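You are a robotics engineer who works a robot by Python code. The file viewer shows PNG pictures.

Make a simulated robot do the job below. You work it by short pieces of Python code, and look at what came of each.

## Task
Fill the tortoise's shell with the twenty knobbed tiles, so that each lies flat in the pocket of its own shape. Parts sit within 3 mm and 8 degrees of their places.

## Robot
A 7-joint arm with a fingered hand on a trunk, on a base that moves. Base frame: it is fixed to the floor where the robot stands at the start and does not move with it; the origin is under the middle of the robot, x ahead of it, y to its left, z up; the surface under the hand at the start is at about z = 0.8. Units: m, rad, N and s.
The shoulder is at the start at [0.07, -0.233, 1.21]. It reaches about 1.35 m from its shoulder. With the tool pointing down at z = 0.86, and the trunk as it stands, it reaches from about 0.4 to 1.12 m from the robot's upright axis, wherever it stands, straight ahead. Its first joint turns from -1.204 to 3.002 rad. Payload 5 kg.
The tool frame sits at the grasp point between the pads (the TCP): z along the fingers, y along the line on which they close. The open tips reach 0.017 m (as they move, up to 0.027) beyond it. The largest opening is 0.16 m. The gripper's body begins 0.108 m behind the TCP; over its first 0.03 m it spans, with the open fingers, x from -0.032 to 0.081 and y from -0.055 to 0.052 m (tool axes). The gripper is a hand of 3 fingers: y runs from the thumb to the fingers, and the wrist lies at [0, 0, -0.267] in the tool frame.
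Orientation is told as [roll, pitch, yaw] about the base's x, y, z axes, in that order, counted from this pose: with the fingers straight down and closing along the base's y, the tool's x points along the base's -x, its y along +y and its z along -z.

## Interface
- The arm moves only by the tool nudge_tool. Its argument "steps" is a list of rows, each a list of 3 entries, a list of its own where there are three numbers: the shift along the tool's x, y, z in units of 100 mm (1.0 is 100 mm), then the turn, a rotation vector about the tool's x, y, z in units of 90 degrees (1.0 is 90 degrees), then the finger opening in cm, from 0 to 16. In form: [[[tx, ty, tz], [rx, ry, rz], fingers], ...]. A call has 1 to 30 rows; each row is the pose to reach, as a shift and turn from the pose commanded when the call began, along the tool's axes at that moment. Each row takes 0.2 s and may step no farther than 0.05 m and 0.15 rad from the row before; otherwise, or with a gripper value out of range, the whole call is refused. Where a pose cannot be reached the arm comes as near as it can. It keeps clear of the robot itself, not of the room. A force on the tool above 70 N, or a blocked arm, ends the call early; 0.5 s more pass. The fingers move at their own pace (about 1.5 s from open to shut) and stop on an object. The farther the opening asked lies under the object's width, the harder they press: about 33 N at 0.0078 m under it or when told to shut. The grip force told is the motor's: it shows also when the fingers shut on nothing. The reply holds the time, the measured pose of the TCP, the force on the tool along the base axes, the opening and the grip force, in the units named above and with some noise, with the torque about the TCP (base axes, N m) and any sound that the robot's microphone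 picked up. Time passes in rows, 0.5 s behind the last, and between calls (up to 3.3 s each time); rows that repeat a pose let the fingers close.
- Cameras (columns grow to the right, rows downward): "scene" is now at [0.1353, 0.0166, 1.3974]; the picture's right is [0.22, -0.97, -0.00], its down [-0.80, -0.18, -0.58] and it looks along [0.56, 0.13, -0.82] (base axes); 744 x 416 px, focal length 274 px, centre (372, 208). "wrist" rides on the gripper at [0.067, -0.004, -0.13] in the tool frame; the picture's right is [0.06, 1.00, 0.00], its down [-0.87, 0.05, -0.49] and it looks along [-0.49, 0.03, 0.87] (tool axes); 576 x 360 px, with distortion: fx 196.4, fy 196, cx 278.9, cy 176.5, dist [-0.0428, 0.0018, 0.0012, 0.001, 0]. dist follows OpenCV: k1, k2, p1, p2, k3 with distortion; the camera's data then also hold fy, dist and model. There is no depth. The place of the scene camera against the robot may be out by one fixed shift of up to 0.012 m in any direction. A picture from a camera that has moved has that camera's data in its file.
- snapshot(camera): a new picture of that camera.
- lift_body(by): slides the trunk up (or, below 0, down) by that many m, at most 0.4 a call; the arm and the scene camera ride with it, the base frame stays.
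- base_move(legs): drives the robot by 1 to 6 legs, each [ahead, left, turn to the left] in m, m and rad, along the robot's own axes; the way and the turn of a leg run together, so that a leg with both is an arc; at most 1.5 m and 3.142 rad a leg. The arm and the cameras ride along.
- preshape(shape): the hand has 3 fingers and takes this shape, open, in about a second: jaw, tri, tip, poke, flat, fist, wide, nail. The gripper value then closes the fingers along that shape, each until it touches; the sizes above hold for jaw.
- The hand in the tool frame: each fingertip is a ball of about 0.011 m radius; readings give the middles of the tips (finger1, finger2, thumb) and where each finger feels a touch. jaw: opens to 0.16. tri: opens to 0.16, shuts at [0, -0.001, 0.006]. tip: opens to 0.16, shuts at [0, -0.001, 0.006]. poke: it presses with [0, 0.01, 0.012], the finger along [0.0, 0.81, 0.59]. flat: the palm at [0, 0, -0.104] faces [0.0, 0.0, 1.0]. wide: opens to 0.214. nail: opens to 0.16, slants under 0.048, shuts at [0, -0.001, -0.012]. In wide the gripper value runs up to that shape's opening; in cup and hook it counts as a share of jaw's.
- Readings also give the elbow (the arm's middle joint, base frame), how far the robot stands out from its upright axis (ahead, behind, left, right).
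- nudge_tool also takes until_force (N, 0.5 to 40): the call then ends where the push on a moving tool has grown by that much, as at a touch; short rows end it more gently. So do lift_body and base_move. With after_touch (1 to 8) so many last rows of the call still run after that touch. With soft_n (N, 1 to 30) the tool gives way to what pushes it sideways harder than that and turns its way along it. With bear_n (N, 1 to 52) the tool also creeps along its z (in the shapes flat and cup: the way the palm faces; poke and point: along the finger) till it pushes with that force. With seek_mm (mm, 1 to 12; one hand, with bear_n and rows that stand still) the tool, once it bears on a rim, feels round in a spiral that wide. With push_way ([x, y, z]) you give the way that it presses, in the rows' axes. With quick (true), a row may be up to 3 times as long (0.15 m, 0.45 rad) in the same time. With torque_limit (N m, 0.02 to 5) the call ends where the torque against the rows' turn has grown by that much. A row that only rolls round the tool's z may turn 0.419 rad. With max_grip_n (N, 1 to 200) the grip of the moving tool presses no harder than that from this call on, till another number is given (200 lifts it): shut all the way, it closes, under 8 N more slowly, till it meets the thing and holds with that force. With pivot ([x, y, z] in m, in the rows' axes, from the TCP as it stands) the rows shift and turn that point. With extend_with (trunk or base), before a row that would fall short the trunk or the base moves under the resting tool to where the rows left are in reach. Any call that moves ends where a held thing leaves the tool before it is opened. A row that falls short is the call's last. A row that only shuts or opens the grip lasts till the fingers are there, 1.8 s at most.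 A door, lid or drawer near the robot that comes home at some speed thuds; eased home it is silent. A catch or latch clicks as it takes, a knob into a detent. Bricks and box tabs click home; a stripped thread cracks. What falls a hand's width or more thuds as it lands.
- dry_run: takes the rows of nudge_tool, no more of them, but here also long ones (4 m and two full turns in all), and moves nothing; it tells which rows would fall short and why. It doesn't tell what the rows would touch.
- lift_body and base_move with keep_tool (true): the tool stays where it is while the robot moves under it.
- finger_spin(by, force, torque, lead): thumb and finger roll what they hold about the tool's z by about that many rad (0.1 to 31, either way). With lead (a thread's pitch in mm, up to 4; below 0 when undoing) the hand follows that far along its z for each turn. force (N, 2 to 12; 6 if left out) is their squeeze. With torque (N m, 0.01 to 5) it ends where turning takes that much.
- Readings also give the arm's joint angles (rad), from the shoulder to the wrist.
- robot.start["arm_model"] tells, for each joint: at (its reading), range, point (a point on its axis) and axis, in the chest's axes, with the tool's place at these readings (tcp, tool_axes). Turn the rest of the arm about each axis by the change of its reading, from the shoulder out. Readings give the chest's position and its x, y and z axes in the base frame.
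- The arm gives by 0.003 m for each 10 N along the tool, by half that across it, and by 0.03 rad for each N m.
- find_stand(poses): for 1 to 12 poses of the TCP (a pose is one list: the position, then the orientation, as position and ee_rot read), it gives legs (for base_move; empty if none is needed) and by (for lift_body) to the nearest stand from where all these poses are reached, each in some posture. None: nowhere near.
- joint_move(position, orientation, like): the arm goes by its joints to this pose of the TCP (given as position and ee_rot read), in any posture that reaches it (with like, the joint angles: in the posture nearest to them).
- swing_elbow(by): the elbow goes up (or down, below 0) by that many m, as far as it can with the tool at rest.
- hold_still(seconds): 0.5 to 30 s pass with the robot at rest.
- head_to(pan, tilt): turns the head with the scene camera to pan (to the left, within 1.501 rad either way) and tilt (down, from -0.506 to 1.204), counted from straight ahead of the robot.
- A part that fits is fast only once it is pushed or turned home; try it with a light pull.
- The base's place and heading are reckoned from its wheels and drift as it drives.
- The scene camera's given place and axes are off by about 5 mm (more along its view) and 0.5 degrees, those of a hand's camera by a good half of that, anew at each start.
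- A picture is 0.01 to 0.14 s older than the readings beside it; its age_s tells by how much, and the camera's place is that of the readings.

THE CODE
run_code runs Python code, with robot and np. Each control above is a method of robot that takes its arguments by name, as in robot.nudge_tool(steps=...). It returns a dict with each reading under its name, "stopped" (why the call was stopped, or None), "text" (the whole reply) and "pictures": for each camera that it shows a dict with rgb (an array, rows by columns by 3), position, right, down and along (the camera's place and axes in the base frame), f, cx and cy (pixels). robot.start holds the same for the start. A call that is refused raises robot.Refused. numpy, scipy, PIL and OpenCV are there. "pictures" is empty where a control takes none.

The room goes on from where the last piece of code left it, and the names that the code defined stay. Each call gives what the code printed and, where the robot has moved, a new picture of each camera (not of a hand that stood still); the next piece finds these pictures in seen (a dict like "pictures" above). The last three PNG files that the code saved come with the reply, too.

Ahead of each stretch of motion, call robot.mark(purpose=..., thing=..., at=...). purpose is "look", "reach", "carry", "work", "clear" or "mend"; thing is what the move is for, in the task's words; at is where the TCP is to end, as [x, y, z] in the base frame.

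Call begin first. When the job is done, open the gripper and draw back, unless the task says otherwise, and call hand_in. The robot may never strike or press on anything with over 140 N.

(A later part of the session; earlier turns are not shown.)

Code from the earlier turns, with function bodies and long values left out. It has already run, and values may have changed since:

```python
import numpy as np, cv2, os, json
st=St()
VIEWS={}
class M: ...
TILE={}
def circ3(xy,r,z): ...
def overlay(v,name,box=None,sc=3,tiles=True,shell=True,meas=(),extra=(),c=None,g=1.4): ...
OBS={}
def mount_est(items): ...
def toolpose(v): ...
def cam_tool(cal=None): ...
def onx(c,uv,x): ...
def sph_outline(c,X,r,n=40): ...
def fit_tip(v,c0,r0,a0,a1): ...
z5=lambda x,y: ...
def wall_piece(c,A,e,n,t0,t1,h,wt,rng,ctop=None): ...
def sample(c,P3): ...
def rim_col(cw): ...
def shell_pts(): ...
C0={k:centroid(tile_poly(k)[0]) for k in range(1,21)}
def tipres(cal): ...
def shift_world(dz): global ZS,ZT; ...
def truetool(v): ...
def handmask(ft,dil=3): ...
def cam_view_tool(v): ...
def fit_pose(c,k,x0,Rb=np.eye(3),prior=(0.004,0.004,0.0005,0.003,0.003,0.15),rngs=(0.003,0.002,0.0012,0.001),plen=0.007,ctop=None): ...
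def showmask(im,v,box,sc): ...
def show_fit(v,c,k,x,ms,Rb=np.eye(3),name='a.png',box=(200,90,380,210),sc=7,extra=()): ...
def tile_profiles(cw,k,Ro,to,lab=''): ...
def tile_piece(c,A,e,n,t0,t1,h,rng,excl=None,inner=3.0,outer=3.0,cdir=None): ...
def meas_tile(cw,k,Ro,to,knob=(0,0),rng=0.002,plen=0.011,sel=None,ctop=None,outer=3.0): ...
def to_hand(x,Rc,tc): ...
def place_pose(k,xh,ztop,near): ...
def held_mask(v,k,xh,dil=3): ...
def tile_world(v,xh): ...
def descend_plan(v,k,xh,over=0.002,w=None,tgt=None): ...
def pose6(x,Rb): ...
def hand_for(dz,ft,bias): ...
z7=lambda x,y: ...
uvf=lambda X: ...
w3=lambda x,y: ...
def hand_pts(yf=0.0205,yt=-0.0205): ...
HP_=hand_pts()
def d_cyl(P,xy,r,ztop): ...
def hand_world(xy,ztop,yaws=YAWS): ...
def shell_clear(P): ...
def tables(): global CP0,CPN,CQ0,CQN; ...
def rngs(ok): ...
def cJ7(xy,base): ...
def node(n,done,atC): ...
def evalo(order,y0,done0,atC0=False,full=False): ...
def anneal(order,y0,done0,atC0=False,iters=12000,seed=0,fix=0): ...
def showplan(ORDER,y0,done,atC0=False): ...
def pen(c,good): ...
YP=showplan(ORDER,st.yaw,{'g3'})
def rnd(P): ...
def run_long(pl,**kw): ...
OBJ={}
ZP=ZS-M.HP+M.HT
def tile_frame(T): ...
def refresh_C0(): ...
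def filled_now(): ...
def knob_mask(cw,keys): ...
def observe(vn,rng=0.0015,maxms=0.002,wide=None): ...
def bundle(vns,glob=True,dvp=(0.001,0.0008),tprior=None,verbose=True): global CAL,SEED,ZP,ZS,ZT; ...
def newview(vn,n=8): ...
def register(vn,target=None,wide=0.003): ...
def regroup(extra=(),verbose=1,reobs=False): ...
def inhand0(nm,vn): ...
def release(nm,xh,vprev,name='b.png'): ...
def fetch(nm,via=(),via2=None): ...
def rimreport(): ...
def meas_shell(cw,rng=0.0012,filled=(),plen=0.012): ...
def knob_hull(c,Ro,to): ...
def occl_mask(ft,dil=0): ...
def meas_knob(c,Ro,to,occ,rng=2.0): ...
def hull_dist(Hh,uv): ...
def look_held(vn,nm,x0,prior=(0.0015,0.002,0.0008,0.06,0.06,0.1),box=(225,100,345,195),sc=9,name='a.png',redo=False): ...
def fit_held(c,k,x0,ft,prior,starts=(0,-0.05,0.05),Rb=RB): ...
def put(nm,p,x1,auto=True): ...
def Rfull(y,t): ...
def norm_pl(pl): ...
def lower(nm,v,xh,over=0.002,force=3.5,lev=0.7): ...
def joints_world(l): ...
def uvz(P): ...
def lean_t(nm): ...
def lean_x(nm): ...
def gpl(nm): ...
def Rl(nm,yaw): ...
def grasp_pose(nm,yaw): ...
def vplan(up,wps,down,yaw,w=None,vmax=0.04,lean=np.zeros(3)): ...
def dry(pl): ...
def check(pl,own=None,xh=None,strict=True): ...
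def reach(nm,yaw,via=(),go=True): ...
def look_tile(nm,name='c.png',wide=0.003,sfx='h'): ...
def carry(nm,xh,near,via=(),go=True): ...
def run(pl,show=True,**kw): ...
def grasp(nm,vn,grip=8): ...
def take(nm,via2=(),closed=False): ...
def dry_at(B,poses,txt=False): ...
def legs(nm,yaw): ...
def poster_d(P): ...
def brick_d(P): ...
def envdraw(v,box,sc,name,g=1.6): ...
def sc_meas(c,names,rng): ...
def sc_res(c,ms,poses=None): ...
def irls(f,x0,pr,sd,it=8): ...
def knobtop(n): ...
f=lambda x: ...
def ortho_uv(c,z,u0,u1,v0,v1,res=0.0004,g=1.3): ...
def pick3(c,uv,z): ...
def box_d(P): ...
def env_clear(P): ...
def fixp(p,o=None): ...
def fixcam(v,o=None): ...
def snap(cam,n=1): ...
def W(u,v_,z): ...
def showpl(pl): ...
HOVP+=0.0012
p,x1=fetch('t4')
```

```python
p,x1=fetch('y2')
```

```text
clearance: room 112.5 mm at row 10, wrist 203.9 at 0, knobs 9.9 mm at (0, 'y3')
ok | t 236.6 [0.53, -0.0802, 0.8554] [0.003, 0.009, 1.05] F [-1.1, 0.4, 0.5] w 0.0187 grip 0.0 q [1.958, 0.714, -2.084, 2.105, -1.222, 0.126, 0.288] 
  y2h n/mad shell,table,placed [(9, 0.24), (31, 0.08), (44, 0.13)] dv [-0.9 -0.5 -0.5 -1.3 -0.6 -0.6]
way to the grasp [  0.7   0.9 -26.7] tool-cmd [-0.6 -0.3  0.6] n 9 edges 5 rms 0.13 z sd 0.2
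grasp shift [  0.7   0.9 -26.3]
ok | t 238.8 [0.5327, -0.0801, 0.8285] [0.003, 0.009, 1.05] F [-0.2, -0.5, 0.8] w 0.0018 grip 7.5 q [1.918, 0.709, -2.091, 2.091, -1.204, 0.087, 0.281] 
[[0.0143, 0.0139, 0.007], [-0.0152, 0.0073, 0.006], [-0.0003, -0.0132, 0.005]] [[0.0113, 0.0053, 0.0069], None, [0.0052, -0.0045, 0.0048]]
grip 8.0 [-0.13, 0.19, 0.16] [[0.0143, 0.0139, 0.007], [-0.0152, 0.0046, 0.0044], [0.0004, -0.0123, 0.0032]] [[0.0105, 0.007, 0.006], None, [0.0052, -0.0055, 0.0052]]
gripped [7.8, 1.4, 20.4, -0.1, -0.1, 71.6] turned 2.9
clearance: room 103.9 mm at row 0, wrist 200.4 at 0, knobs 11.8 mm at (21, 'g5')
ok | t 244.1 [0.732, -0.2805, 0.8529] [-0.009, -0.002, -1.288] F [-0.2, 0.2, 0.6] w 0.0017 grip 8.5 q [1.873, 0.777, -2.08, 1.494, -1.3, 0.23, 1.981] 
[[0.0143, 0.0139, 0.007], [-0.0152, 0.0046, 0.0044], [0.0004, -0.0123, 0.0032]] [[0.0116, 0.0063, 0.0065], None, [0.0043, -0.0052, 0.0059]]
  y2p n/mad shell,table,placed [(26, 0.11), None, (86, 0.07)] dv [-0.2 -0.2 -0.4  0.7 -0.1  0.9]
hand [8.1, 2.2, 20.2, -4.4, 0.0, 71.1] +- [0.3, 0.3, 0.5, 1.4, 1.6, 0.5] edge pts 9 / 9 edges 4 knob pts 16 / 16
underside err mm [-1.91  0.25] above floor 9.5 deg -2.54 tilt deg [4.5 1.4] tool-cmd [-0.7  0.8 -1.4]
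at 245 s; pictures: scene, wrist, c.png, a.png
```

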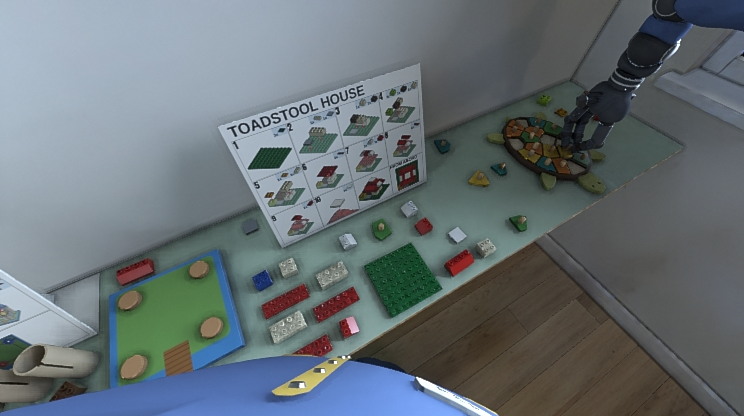

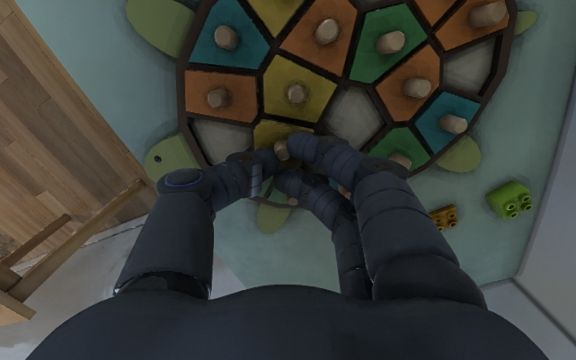

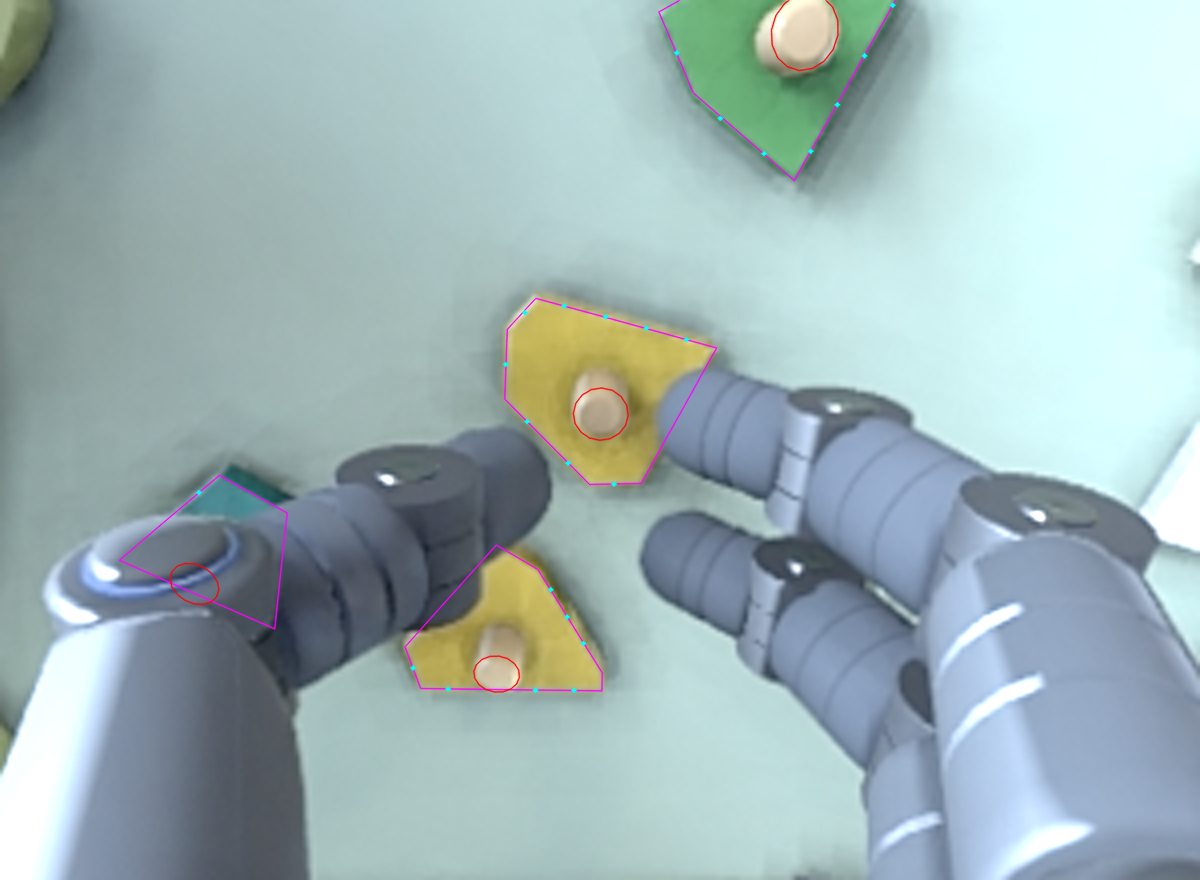

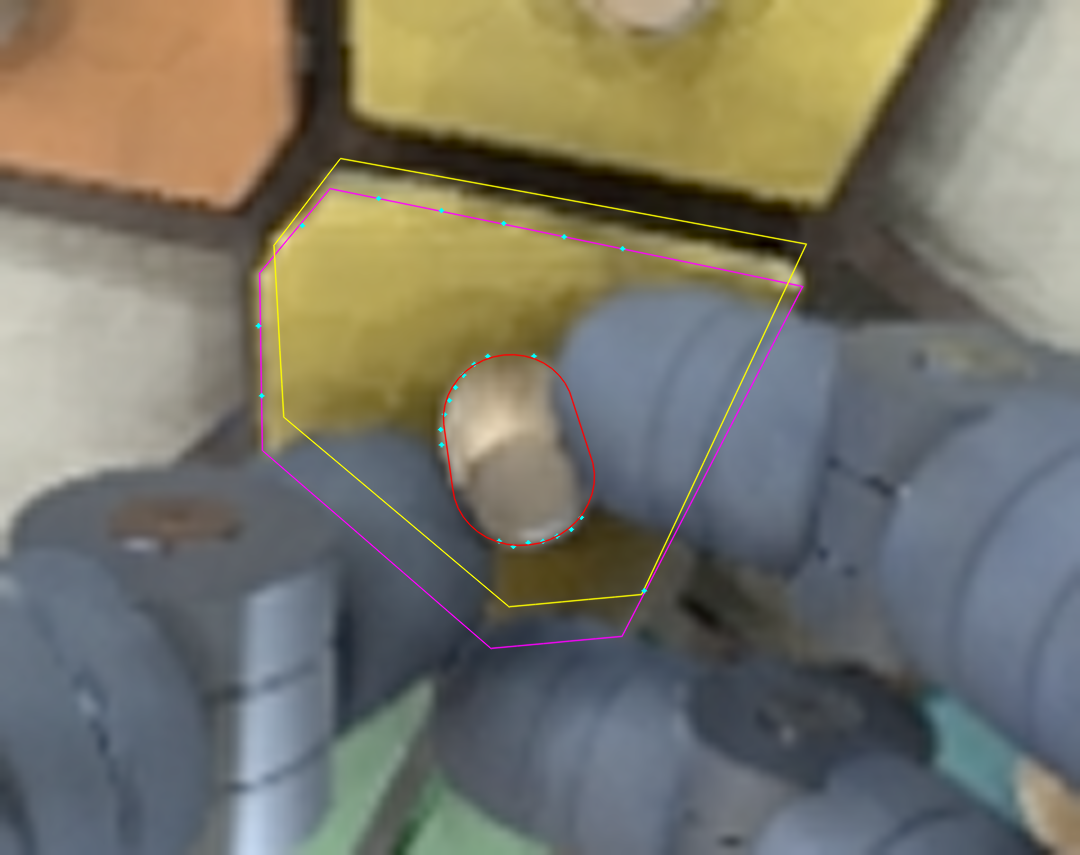

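```python
ok,q,x3=put('y2',p,x1)
```

```text
ok | t 246.9 [0.7335, -0.2811, 0.8429] [0.048, 0.001, -1.242] F [0.8, 0.8, 1.6] w 0.0017 grip 8.6 q [1.861, 0.812, -2.07, 1.534, -1.244, 0.183, 1.953] 
expected z 0.8423 [[0.0108, 0.0076, 0.0062], None, [0.0052, -0.0071, 0.0082]]
  y2d n/mad shell,table,placed [(25, 0.14), None, (87, 0.09)] dv [ 0.2 -0.5 -0.6  0.9  0.1 -0.1]
hand [7.9, 2.1, 20.2, -4.3, 1.3, 71.6] +- [0.3, 0.3, 0.5, 1.4, 1.8, 0.7] edge pts 8 / 8 edges 4 knob pts 18 / 18
underside err mm [-0.01  0.12] above floor -0.8 deg 0.47 tilt deg [ 1.8 -0.8] tool-cmd [ 0.3 -0.2  0.6]
corners above floor mm [ 0.1 -0.3 -1.4 -1.7 -1.1  0.1]
ok | t 248.4 [0.7335, -0.281, 0.8432] [0.046, 0.001, -1.242] F [0.1, 1.0, 1.0] w 0.0221 grip 0.1 q [1.861, 0.812, -2.07, 1.532, -1.246, 0.185, 1.953] 
[[0.0145, 0.02, 0.0064], [-0.0151, 0.0187, 0.0059], [-0.0003, -0.0233, 0.004]] [None, None, [-0.0035, -0.0265, 0.0176]]
  y2r n/mad shell,table,placed [(28, 0.11), None, (93, 0.07)] dv [-0.  -0.4 -0.5 -0.8 -1.2 -0.3]
placed: err mm [ 0.1  0.2 -0.2] tilt,turn deg [0.  0.3 0.8] n 10
at 249 s; pictures: scene, wrist, a.png, b.png
```

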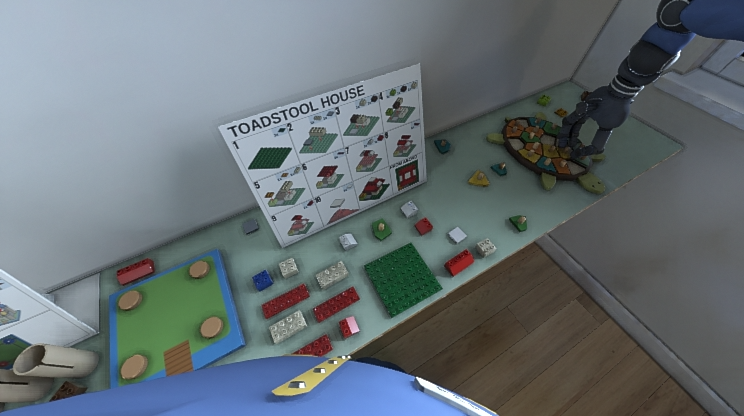

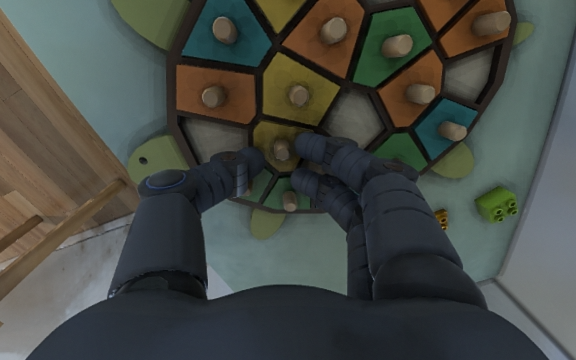

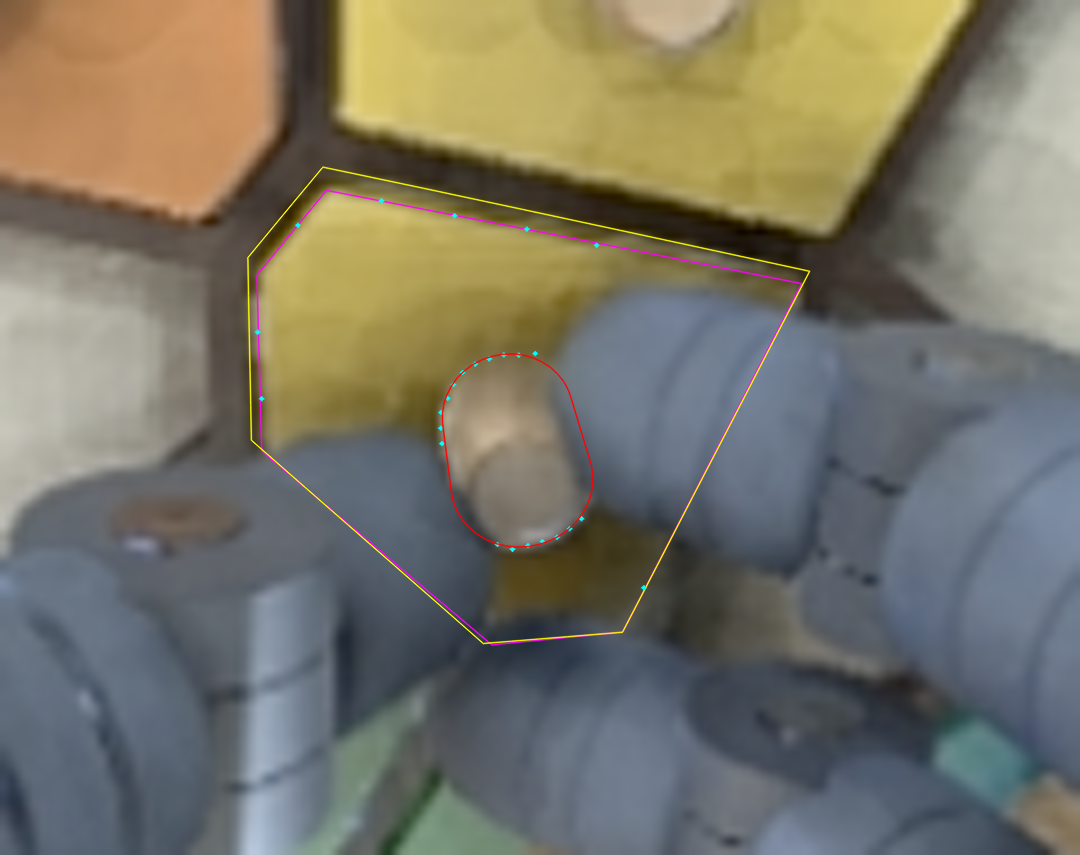

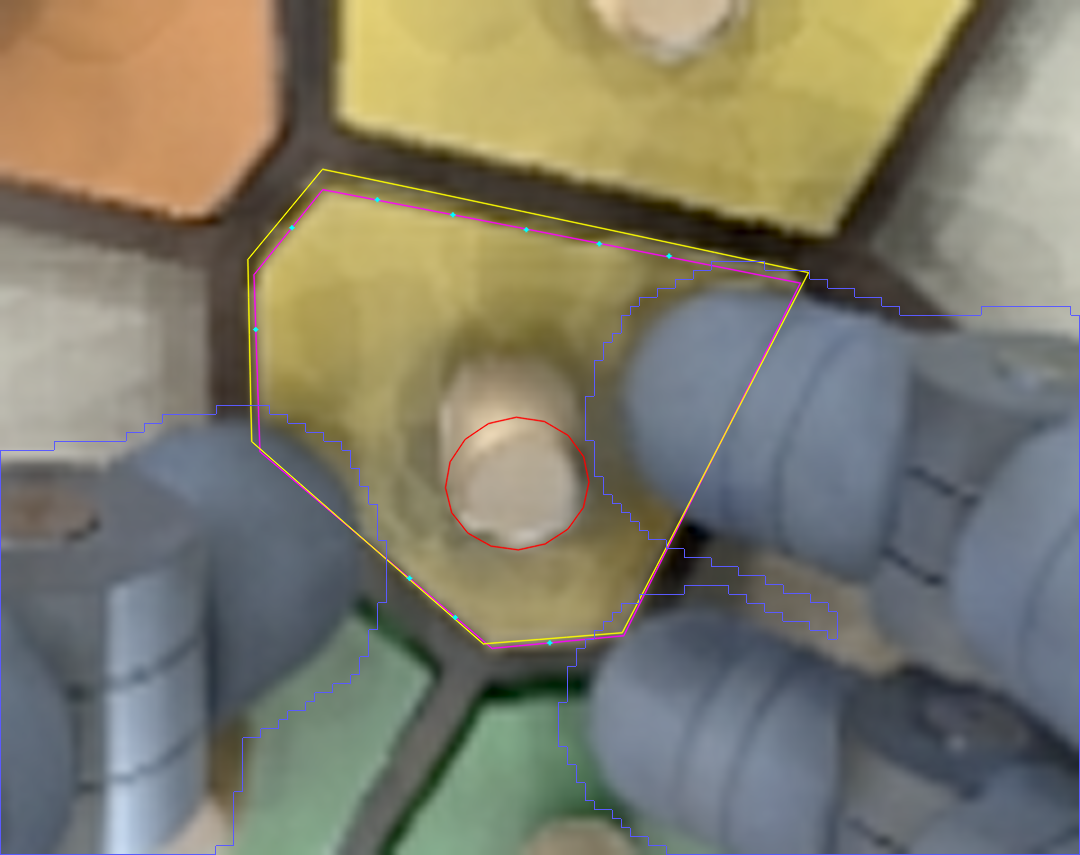

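```python
p,x1=fetch('g2')
```

```text
clearance: room 134.9 mm at row 12, wrist 229.6 at 0, knobs 9.8 mm at (0, 'g6')
ok | t 251.6 [0.4641, -0.1417, 0.8548] [-0.008, 0.001, -1.047] F [0.4, 0.1, -0.7] w 0.017 grip 0.0 q [1.988, 0.876, -2.101, 2.253, -1.26, 0.08, 2.367] 
  g2h n/mad shell,table,placed [(4, 0.11), (26, 0.1), None] dv [ 0.5 -0.2 -0.2  0.8  1.  -0.1]
way to the grasp [  0.8   0.7 -27.4] tool-cmd [-0.5 -0.6  1.4] n 9 edges 4 rms 0.12 z sd 0.35
grasp shift [  0.8   0.7 -26.6]
ok | t 253.8 [0.4662, -0.142, 0.8273] [-0.008, 0.001, -1.047] F [-0.3, -0.2, 1.5] w 0.0016 grip 7.5 q [1.941, 0.873, -2.11, 2.243, -1.241, 0.033, 2.36] 
[[0.0159, 0.0141, 0.0067], [-0.0151, 0.0093, 0.0064], [0.0, -0.0138, 0.0047]] [[0.0111, 0.0088, 0.0105], None, [0.0044, -0.0051, 0.0061]]
grip 7.4 [-0.13, -0.3, 1.15] [[0.0159, 0.0141, 0.0067], [-0.0146, 0.0052, 0.0039], [0.0009, -0.0122, 0.0052]] [[0.0109, 0.0083, 0.0095], None, [0.0046, -0.0045, 0.0059]]
gripped [7.1, 2.8, 20.1, -0.1, 0.1, 55.6] turned 2.2
clearance: room 50.1 mm at row 14, wrist 50.8 at 14, knobs 10.9 mm at (15, 't5')
ok | t 257.8 [0.8515, -0.1726, 0.8513] [-0.007, 0.002, -1.002] F [-0.1, 0.0, -0.9] w 0.0003 grip 7.8 q [1.833, 0.454, -2.169, 1.131, -1.234, 0.41, 1.679] 
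[[0.0159, 0.0141, 0.0067], [-0.0146, 0.0052, 0.0039], [0.0009, -0.0122, 0.0052]] [[0.0098, 0.0083, 0.0073], None, [0.0038, -0.0047, 0.0068]]
  g2p n/mad shell,table,placed [(29, 0.13), None, (106, 0.08)] dv [-0.4 -1.7 -0.7 -0.6  0.6 -1.1]
hand [7.5, 3.6, 20.1, -4.3, -1.2, 55.1] +- [0.3, 0.3, 0.5, 1.7, 1.8, 0.6] edge pts 7 / 7 edges 2 knob pts 18 / 18
underside err mm [-0.26 -1.  ] above floor 8.3 deg -2.34 tilt deg [3.5 3.3] tool-cmd [ 0.7  0.  -2.8]
at 258 s; pictures: scene, wrist, c.png, a.png
```

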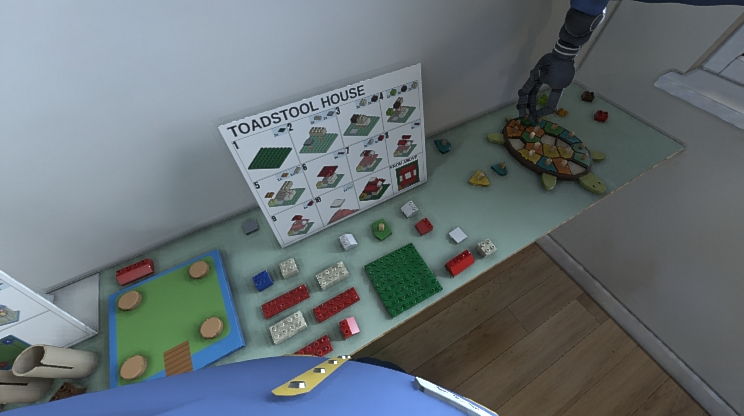

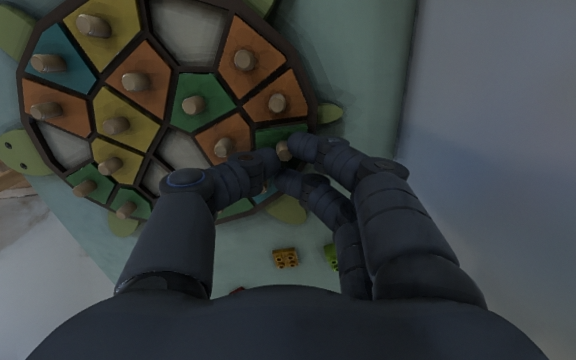

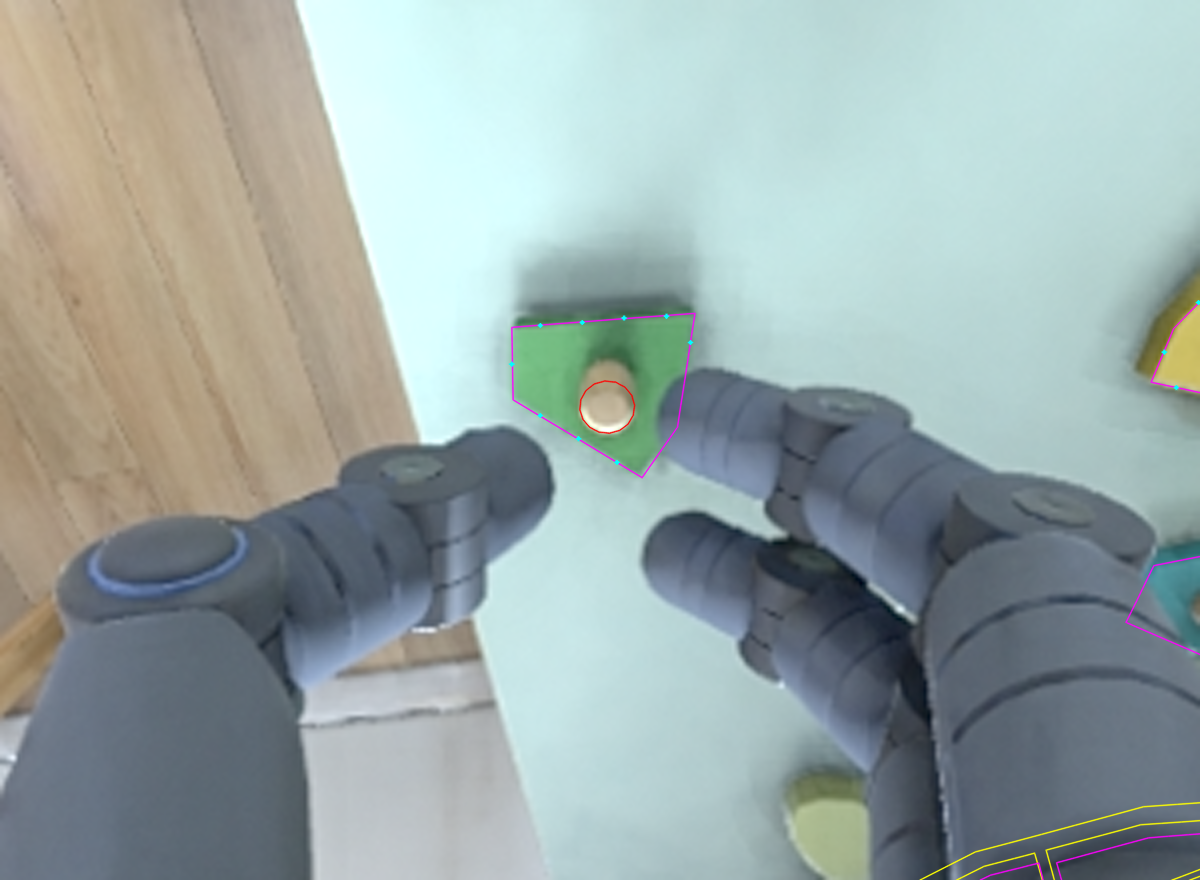

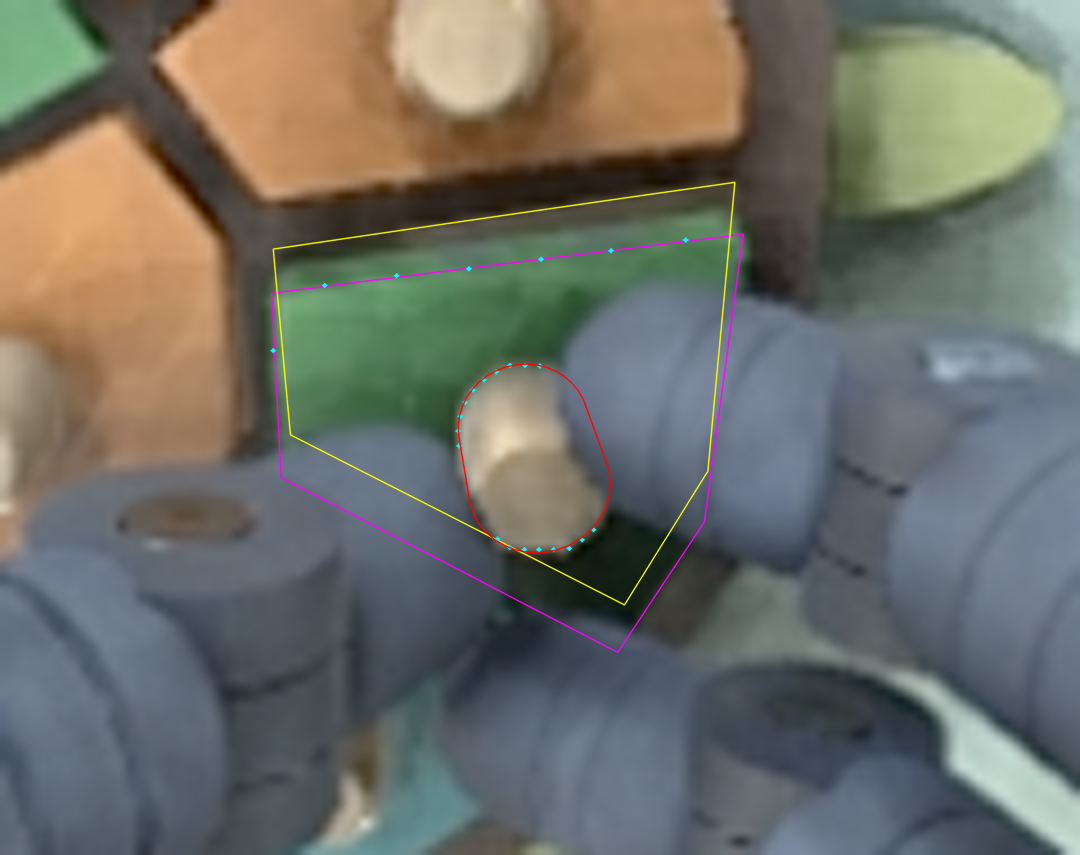

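```python
ok,q,x3=put('g2',p,x1)
```

```text
stopped in row 9: the force on the tool  | t 260.8 [0.8508, -0.1742, 0.8422] [0.047, 0.018, -0.962] F [0.4, 0.1, 0.2] w 0.0004 grip 8.4 q [1.838, 0.497, -2.166, 1.19, -1.164, 0.391, 1.676] 
expected z 0.842 [[0.0104, 0.0083, 0.0074], None, [0.0042, -0.0053, 0.0073]]
  g2d n/mad shell,table,placed [(19, 0.12), None, (108, 0.07)] dv [-0.5 -1.6  0.1 -0.2  0.5  0.9]
hand [7.6, 3.4, 20.2, -2.2, -2.8, 56.3] +- [0.3, 0.4, 0.6, 1.8, 1.8, 0.7] edge pts 8 / 8 edges 2 knob pts 17 / 17
underside err mm [ 0.13 -0.23] above floor -0.1 deg 1.14 tilt deg [-1.5  1.2] tool-cmd [-0.4  0.3 -0.2]
corners above floor mm [-0.1  0.8  0.4 -0.5 -0.7]
ok | t 262.0 [0.8512, -0.1739, 0.8432] [0.048, 0.017, -0.962] F [0.2, 0.0, 0.5] w 0.0196 grip 0.1 q [1.82, 0.503, -2.136, 1.185, -1.18, 0.37, 1.665] 
[[0.0148, 0.0194, 0.0072], [-0.0153, 0.0193, 0.0068], [0.0004, -0.0225, 0.0053]] [None, None, [-0.0066, -0.0234, 0.0179]]
  g2r n/mad shell,table,placed [(7, 0.29), None, (52, 0.06)] dv [ 0.2  0.   0.3 -0.5 -0.3  0.3]
placed: err mm [ 1.3  1.1 -0.9] tilt,turn deg [ 1.1 -1.  -0.9] n 11
at 262 s; pictures: scene, wrist, a.png, b.png
```

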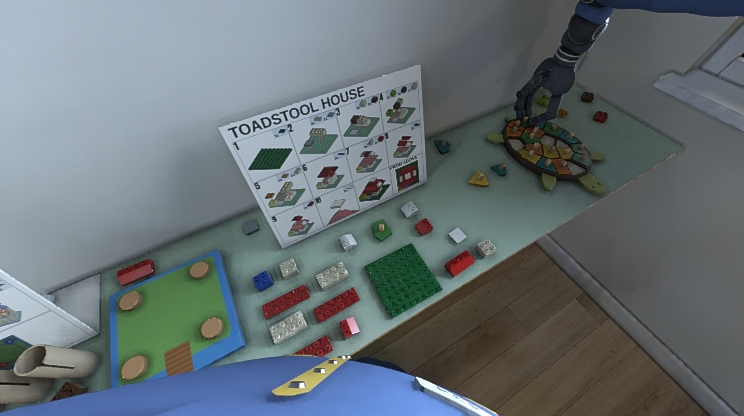

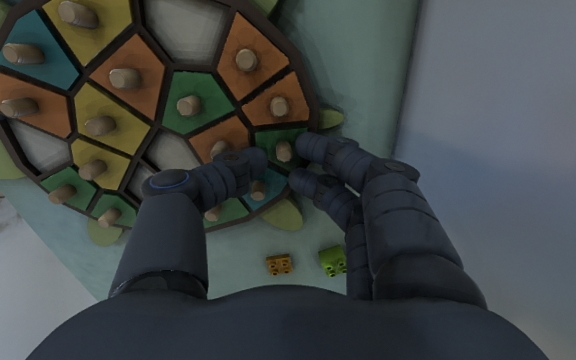

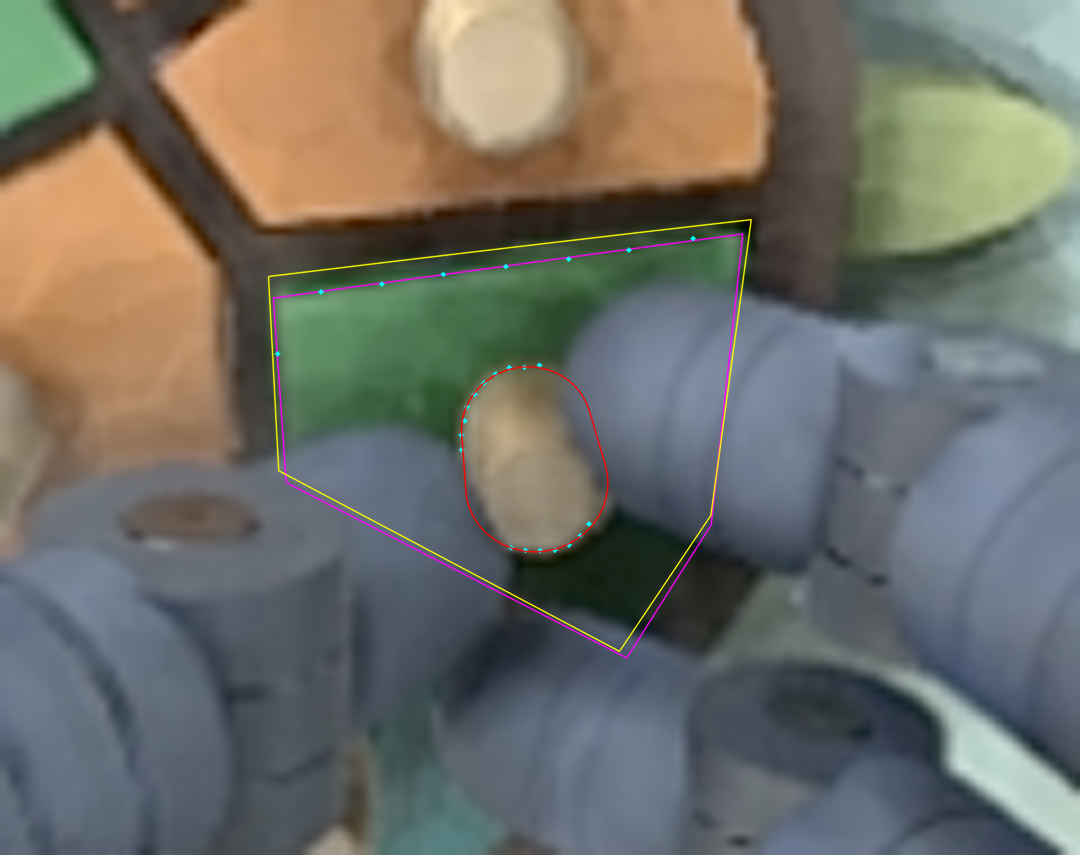

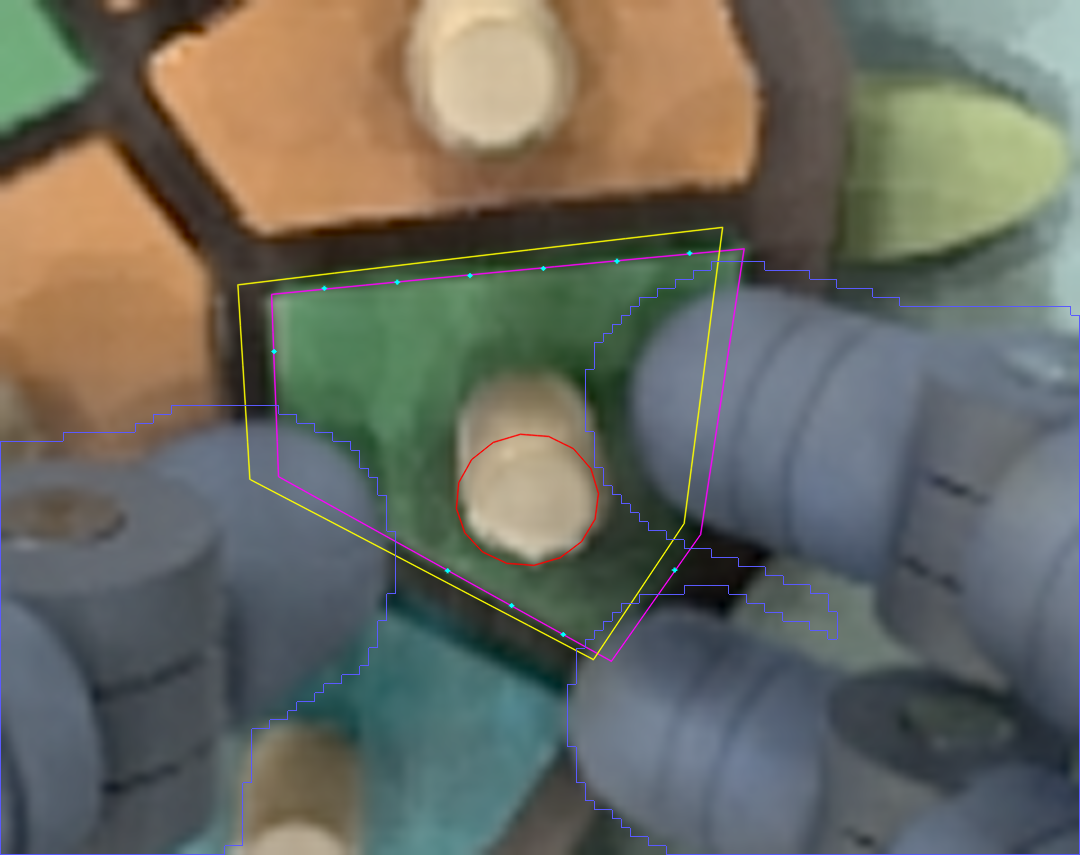

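```python
def register2(vn,starts=((0,0),(0.0015,0),(-0.0015,0),(0,0.0015),(0,-0.0015))):
    v=VIEWS[vn];keepo={n:(OBJ[n]['xy'].copy(),OBJ[n]['th']) for n in v['objs']};best=None
    for s_ in starts:
        for n,(a,b_) in keepo.items(): OBJ[n].update(xy=a.copy(),th=b_)
        v['dv']=np.r_[0,0,0,s_,0]
        for rng in (0.0025,0.0016,0.0012):
            observe(vn,rng)
            if len(OBS[vn])>=3: bundle([vn],glob=False,dvp=(0.0015,0.0015),tprior=lambda n:[0.0002,0.0002,0.005],verbose=False)
        sc_=sum(m['ok'] for m in OBS[vn]);print(s_,sc_,(v['dv']*1000).round(1))
        if best is None or sc_>best[0]: best=(sc_,v['dv'].copy())
    for n,(a,b_) in keepo.items(): OBJ[n].update(xy=a.copy(),th=b_)
    v['dv']=best[1];observe(vn,0.0012)
def placed_err(): print({n:(((T['xy']-C0[T['k']])*1000).round(1).tolist(),round(np.degrees(T['th']),1)) for n,T in TILE.items() if T['lvl']=='P'})
placed_err()
# back to the state of the good view just before
for vn in ('g2p','g2d'): bundle([vn],glob=False,tprior=lambda n:[0.0008,0.0008,0.02])
OBJ['g2P'].update(xy=C0[1].copy(),th=0.0);register2('g2r');bundle(['g2r'],glob=False,dvp=(0.0015,0.0015),tprior=lambda n:[0.001,0.001,0.03] if n=='g2P' else [0.0003,0.0003,0.01]);placed_err()
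overlay(VIEWS['g2r'],'a.png',(0,0,360,250),3,True,True,meas=OBS['g2r'],g=1.6);print(st.p,truetool(VIEWS['g2r'])[1]);st.p=truetool(VIEWS['g2r'])[1].copy()
```

```text
{'o1': ([0.5, 0.6], np.float64(0.1)), 't2': ([3.0, -1.2], np.float64(-0.0)), 'g1': ([2.3, -5.8], np.float64(-0.1)), 'o2': ([1.2, -0.4], np.float64(0.1)), 'y2': ([-1.2, 1.8], np.float64(0.6)), 't4': ([-0.3, -0.3], np.float64(-1.0)), 'o3': ([-0.6, -2.2], np.float64(0.5)), 'y3': ([0.6, 1.0], np.float64(1.0)), 'g2': ([1.5, 1.3], np.float64(-1.1)), 'g3': ([-0.2, 0.4], np.float64(0.5)), 'o4': ([1.4, 0.8], np.float64(-1.4)), 't5': ([1.3, 0.1], np.float64(-0.7)), 'o5': ([0.5, -0.0], np.float64(0.5)), 'y4': ([-1.9, -0.7], np.float64(-0.8)), 'g5': ([-0.3, 0.8], np.float64(0.2)), 'g6': ([0.1, -1.0], np.float64(1.8))}
  g2p n/mad shell,table,placed [(29, 0.12), None, (106, 0.08)] dv [-0.5 -1.4 -0.8 -0.5  0.6 -1. ]
  g2d n/mad shell,table,placed [(19, 0.13), None, (108, 0.07)] dv [-0.2 -1.5 -0.3 -0.2  0.4  0.8]
(0, 0) 76 [ 4.8 -2.3 -1.1 -2.  -1.   1. ]
(0.0015, 0) 53 [-1.2 -0.5 -1.2  0.8 -0.3 -0.3]
(-0.0015, 0) 135 [-1.1 -1.   0.5 -2.5  0.4 -0.6]
(0, 0.0015) 129 [-1.4 -0.   0.4 -2.4  0.5 -0.4]
(0, -0.0015) 70 [ 0.5  0.3 -1.6  0.3 -1.3 -0.3]
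  g2r n/mad shell,table,placed [(18, 0.09), None, (119, 0.08)] dv [-1.1 -1.5  0.4 -2.6  0.4 -0.8]
{'o1': ([-0.3, 0.8], np.float64(-0.1)), 't2': ([3.0, -1.2], np.float64(-0.0)), 'g1': ([2.3, -5.8], np.float64(-0.2)), 'o2': ([0.2, -0.0], np.float64(0.3)), 'y2': ([-1.1, 0.7], np.float64(0.3)), 't4': ([0.1, 0.6], np.float64(-1.1)), 'o3': ([0.6, -1.5], np.float64(0.1)), 'y3': ([0.8, 0.6], np.float64(0.8)), 'g2': ([0.1, 0.3], np.float64(-1.0)), 'g3': ([-0.0, 0.7], np.float64(0.5)), 'o4': ([0.3, 0.9], np.float64(-0.8)), 't5': ([0.6, -0.4], np.float64(-0.7)), 'o5': ([0.6, -0.2], np.float64(0.5)), 'y4': ([-0.9, 0.2], np.float64(-0.7)), 'g5': ([0.1, -0.5], np.float64(0.4)), 'g6': ([-0.1, 0.2], np.float64(1.7))}
[ 0.8520923  -0.17225844  0.84103667] [ 0.85065854 -0.1728412   0.84232152]
at 262 s; pictures: a.png
```

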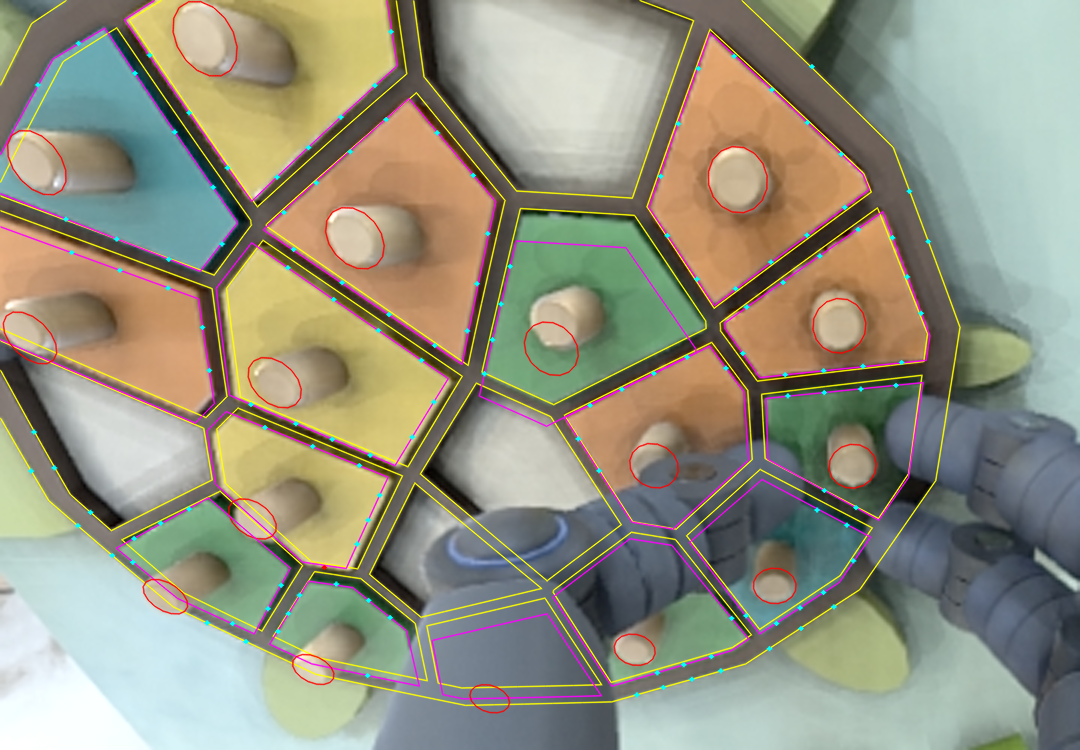

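```python
def refit_placed(vns,rounds=2):
    for it in range(rounds):
        if it==0:
            for n,T in TILE.items():
                if T['lvl']=='P': T.update(xy=C0[T['k']].copy(),th=0.0)
        for vn in vns: observe(vn,0.0013)
        for n,T in TILE.items():
            if T['lvl']=='P': T.update(xy=C0[T['k']].copy(),th=0.0)
        bundle(vns,glob=False,dvp=(0.0015,0.0012),tprior=lambda n:[0.0008,0.0008,0.025] if n.endswith('P') else [0.0003,0.0003,0.008],verbose=it==rounds-1)
RV=['b1','g5p','g5r','o2p','o2r','g6p','g6r','y3p','y3r','t4p','t4r','y2h','y2p','y2r','g2p','g2r']
refit_placed(RV,3);placed_err()
def register(vn,target=None,wide=0.003):
    v=VIEWS[vn];tp=lambda n:[0.005,0.005,0.1] if n==target else [0.00015,0.00015,0.004] if n.endswith('P') else [0.0003,0.0003,0.008]
    keepo={n:(OBJ[n]['xy'].copy(),OBJ[n]['th']) for n in v['objs']};best=None
    def reset(all_):
        for n,(a,b_) in keepo.items():
            if all_ or n!=target: OBJ[n].update(xy=a.copy(),th=b_)
    for s_ in ((0,0),(0.0016,0),(-0.0016,0),(0,0.0016),(0,-0.0016)):
        reset(True);v['dv']=np.r_[0,0,0,s_,0]
        for i,rng in enumerate((0.0025,0.0016,0.0012)):
            observe(vn,rng,wide=(target,wide) if i==0 else None);reset(False)
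            if len(OBS[vn])>=3: bundle([vn],glob=False,dvp=(0.0012,0.001),tprior=tp,verbose=False)
        sc_=sum(m.get('ok',0) for m in OBS[vn])
        if best is None or sc_>best[0]*1.03+1: best=(sc_,v['dv'].copy(),(OBJ[target]['xy'].copy(),OBJ[target]['th']) if target else None)
    reset(True);v['dv']=best[1]
    if target: OBJ[target].update(xy=best[2][0],th=best[2][1])
    observe(vn,0.0012);bundle([vn],glob=False,dvp=(0.0012,0.001),tprior=tp)
    for n,(a,b_) in keepo.items():
        if n.endswith('P'): OBJ[n].update(xy=a.copy(),th=b_)
overlay(VIEWS['g2r'],'a.png',(0,0,360,250),3,True,True,meas=OBS['g2r'],g=1.6);overlay(VIEWS['y2r'],'b.png',(150,0,530,240),3,True,True,meas=OBS['y2r'],g=1.6);st.p=truetool(VIEWS['g2r'])[1].copy()
# clearance of the hand to the knobs at the four places left
for n in ['t3','t1','y1','g4']:
    k=TILE[n]['k'];d=(-TILE[n]['th']+np.pi)%(2*np.pi)-np.pi;o=[]
    done=[m for m in TILE if TILE[m]['lvl']=='P']+['t3','t1','y1','g4'][:['t3','t1','y1','g4'].index(n)]
    for yd in range(-25,30,5):
        y=YP[n][1]+np.radians(yd);R=Rl(n,y);P=HP_[:,:3]@R.T+np.r_[C0[k],ZP]-R@gpl(n)
        o.append('%d:%.1f'%(round(np.degrees(y)),1000*min((d_cyl(P,C0[TILE[m]['k']],M.KR,ZP+M.KH)-HP_[:,3]).min() for m in done)))
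    print(n,k,'turn',round(np.degrees(d)),' '.join(o))
```

```text
b1 n/mad shell,table,placed [(49, 0.18), (36, 0.15), (45, 0.13)] dv [ 1.1  3.5  2.3  0.4 -0.8  0.3]
  g5p n/mad shell,table,placed [(33, 0.15), (2, 0.52), (72, 0.12)] dv [-3.7 -0.1  1.2 -0.4 -0.6 -0.4]
  g5r n/mad shell,table,placed [(41, 0.16), None, (85, 0.15)] dv [-2.2 -1.6 -1.3 -1.3  0.4 -1. ]
  o2p n/mad shell,table,placed [(23, 0.13), (11, 0.08), (82, 0.17)] dv [ 0.5  2.2 -1.2  1.  -1.7 -0.2]
  o2r n/mad shell,table,placed [(21, 0.17), (10, 0.07), (87, 0.21)] dv [ 1.   0.9 -0.5  0.2 -1.3 -0.8]
  g6p n/mad shell,table,placed [(37, 0.15), (3, 0.12), (87, 0.13)] dv [-1.9 -1.4 -0.3 -0.   0.9 -0.2]
  g6r n/mad shell,table,placed [(38, 0.18), (2, 0.25), (104, 0.15)] dv [-1.  -2.1 -1.2 -0.4 -0.7 -0.8]
  y3p n/mad shell,table,placed [(21, 0.11), (24, 0.11), (66, 0.21)] dv [-1.2  1.8  0.9  0.3 -0.2 -1. ]
  y3r n/mad shell,table,placed [(23, 0.14), (26, 0.16), (69, 0.21)] dv [-0.9 -1.3  0.7  1.  -0.6 -1.7]
  t4p n/mad shell,table,placed [(41, 0.21), (13, 0.16), (82, 0.18)] dv [-2.5 -1.6 -1.2 -1.8  0.1 -0.7]
  t4r n/mad shell,table,placed [(40, 0.17), (14, 0.19), (99, 0.15)] dv [-2.8 -1.3 -1.2 -0.3  0.4  0.2]
  y2h n/mad shell,table,placed [(9, 0.3), (31, 0.13), (55, 0.19)] dv [-3.9 -2.6 -0.4 -2.1  0.2 -1.1]
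  y2p n/mad shell,table,placed [(25, 0.14), None, (100, 0.14)] dv [-1.4  1.1 -1.   1.   0.2  1. ]
  y2r n/mad shell,table,placed [(29, 0.13), None, (118, 0.15)] dv [-1.1  0.4  0.2 -0.5 -0.9 -0.3]
  g2p n/mad shell,table,placed [(29, 0.13), None, (125, 0.14)] dv [-1.9 -2.6 -1.6 -1.   1.1 -1. ]
  g2r n/mad shell,table,placed [(18, 0.11), None, (133, 0.18)] dv [-3.  -2.5 -0.9 -3.1  1.  -0.9]
{'o1': ([-0.5, 0.4], np.float64(0.1)), 't2': ([0.2, 0.6], np.float64(0.2)), 'g1': ([0.7, -0.1], np.float64(-0.0)), 'o2': ([0.1, -0.4], np.float64(0.3)), 'y2': ([0.2, 0.4], np.float64(0.7)), 't4': ([-0.1, 0.3], np.float64(-1.0)), 'o3': ([-0.6, 0.2], np.float64(0.2)), 'y3': ([0.5, 0.3], np.float64(0.7)), 'g2': ([0.0, -0.2], np.float64(-1.0)), 'g3': ([-0.0, 0.5], np.float64(0.4)), 'o4': ([0.2, 0.4], np.float64(-0.8)), 't5': ([0.4, -0.4], np.float64(-1.1)), 'o5': ([0.3, -0.5], np.float64(0.4)), 'y4': ([0.1, -0.1], np.float64(-0.7)), 'g5': ([-0.1, -0.7], np.float64(-0.1)), 'g6': ([-0.0, 0.2], np.float64(1.2))}
t3 16 turn 42 -28:0.2 -23:1.9 -18:3.6 -13:5.5 -8:7.5 -3:6.2 2:4.3 7:2.4 12:0.6 17:-1.0 22:-2.3
t1 11 turn -8 27:6.4 32:6.8 37:7.6 42:8.8 47:10.2 52:11.8 57:10.1 62:8.6 67:7.1 72:5.9 77:5.1
y1 7 turn 36 101:2.0 106:3.4 111:5.0 116:6.8 121:8.6 126:9.8 131:7.9 136:6.0 141:4.2 146:2.5 151:1.1
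g4 15 turn -57 69:6.6 74:6.0 79:5.9 84:6.5 89:7.6 94:9.3 99:8.0 104:5.7 109:3.8 114:2.6 119:1.9
at 262 s; pictures: a.png, b.png
```

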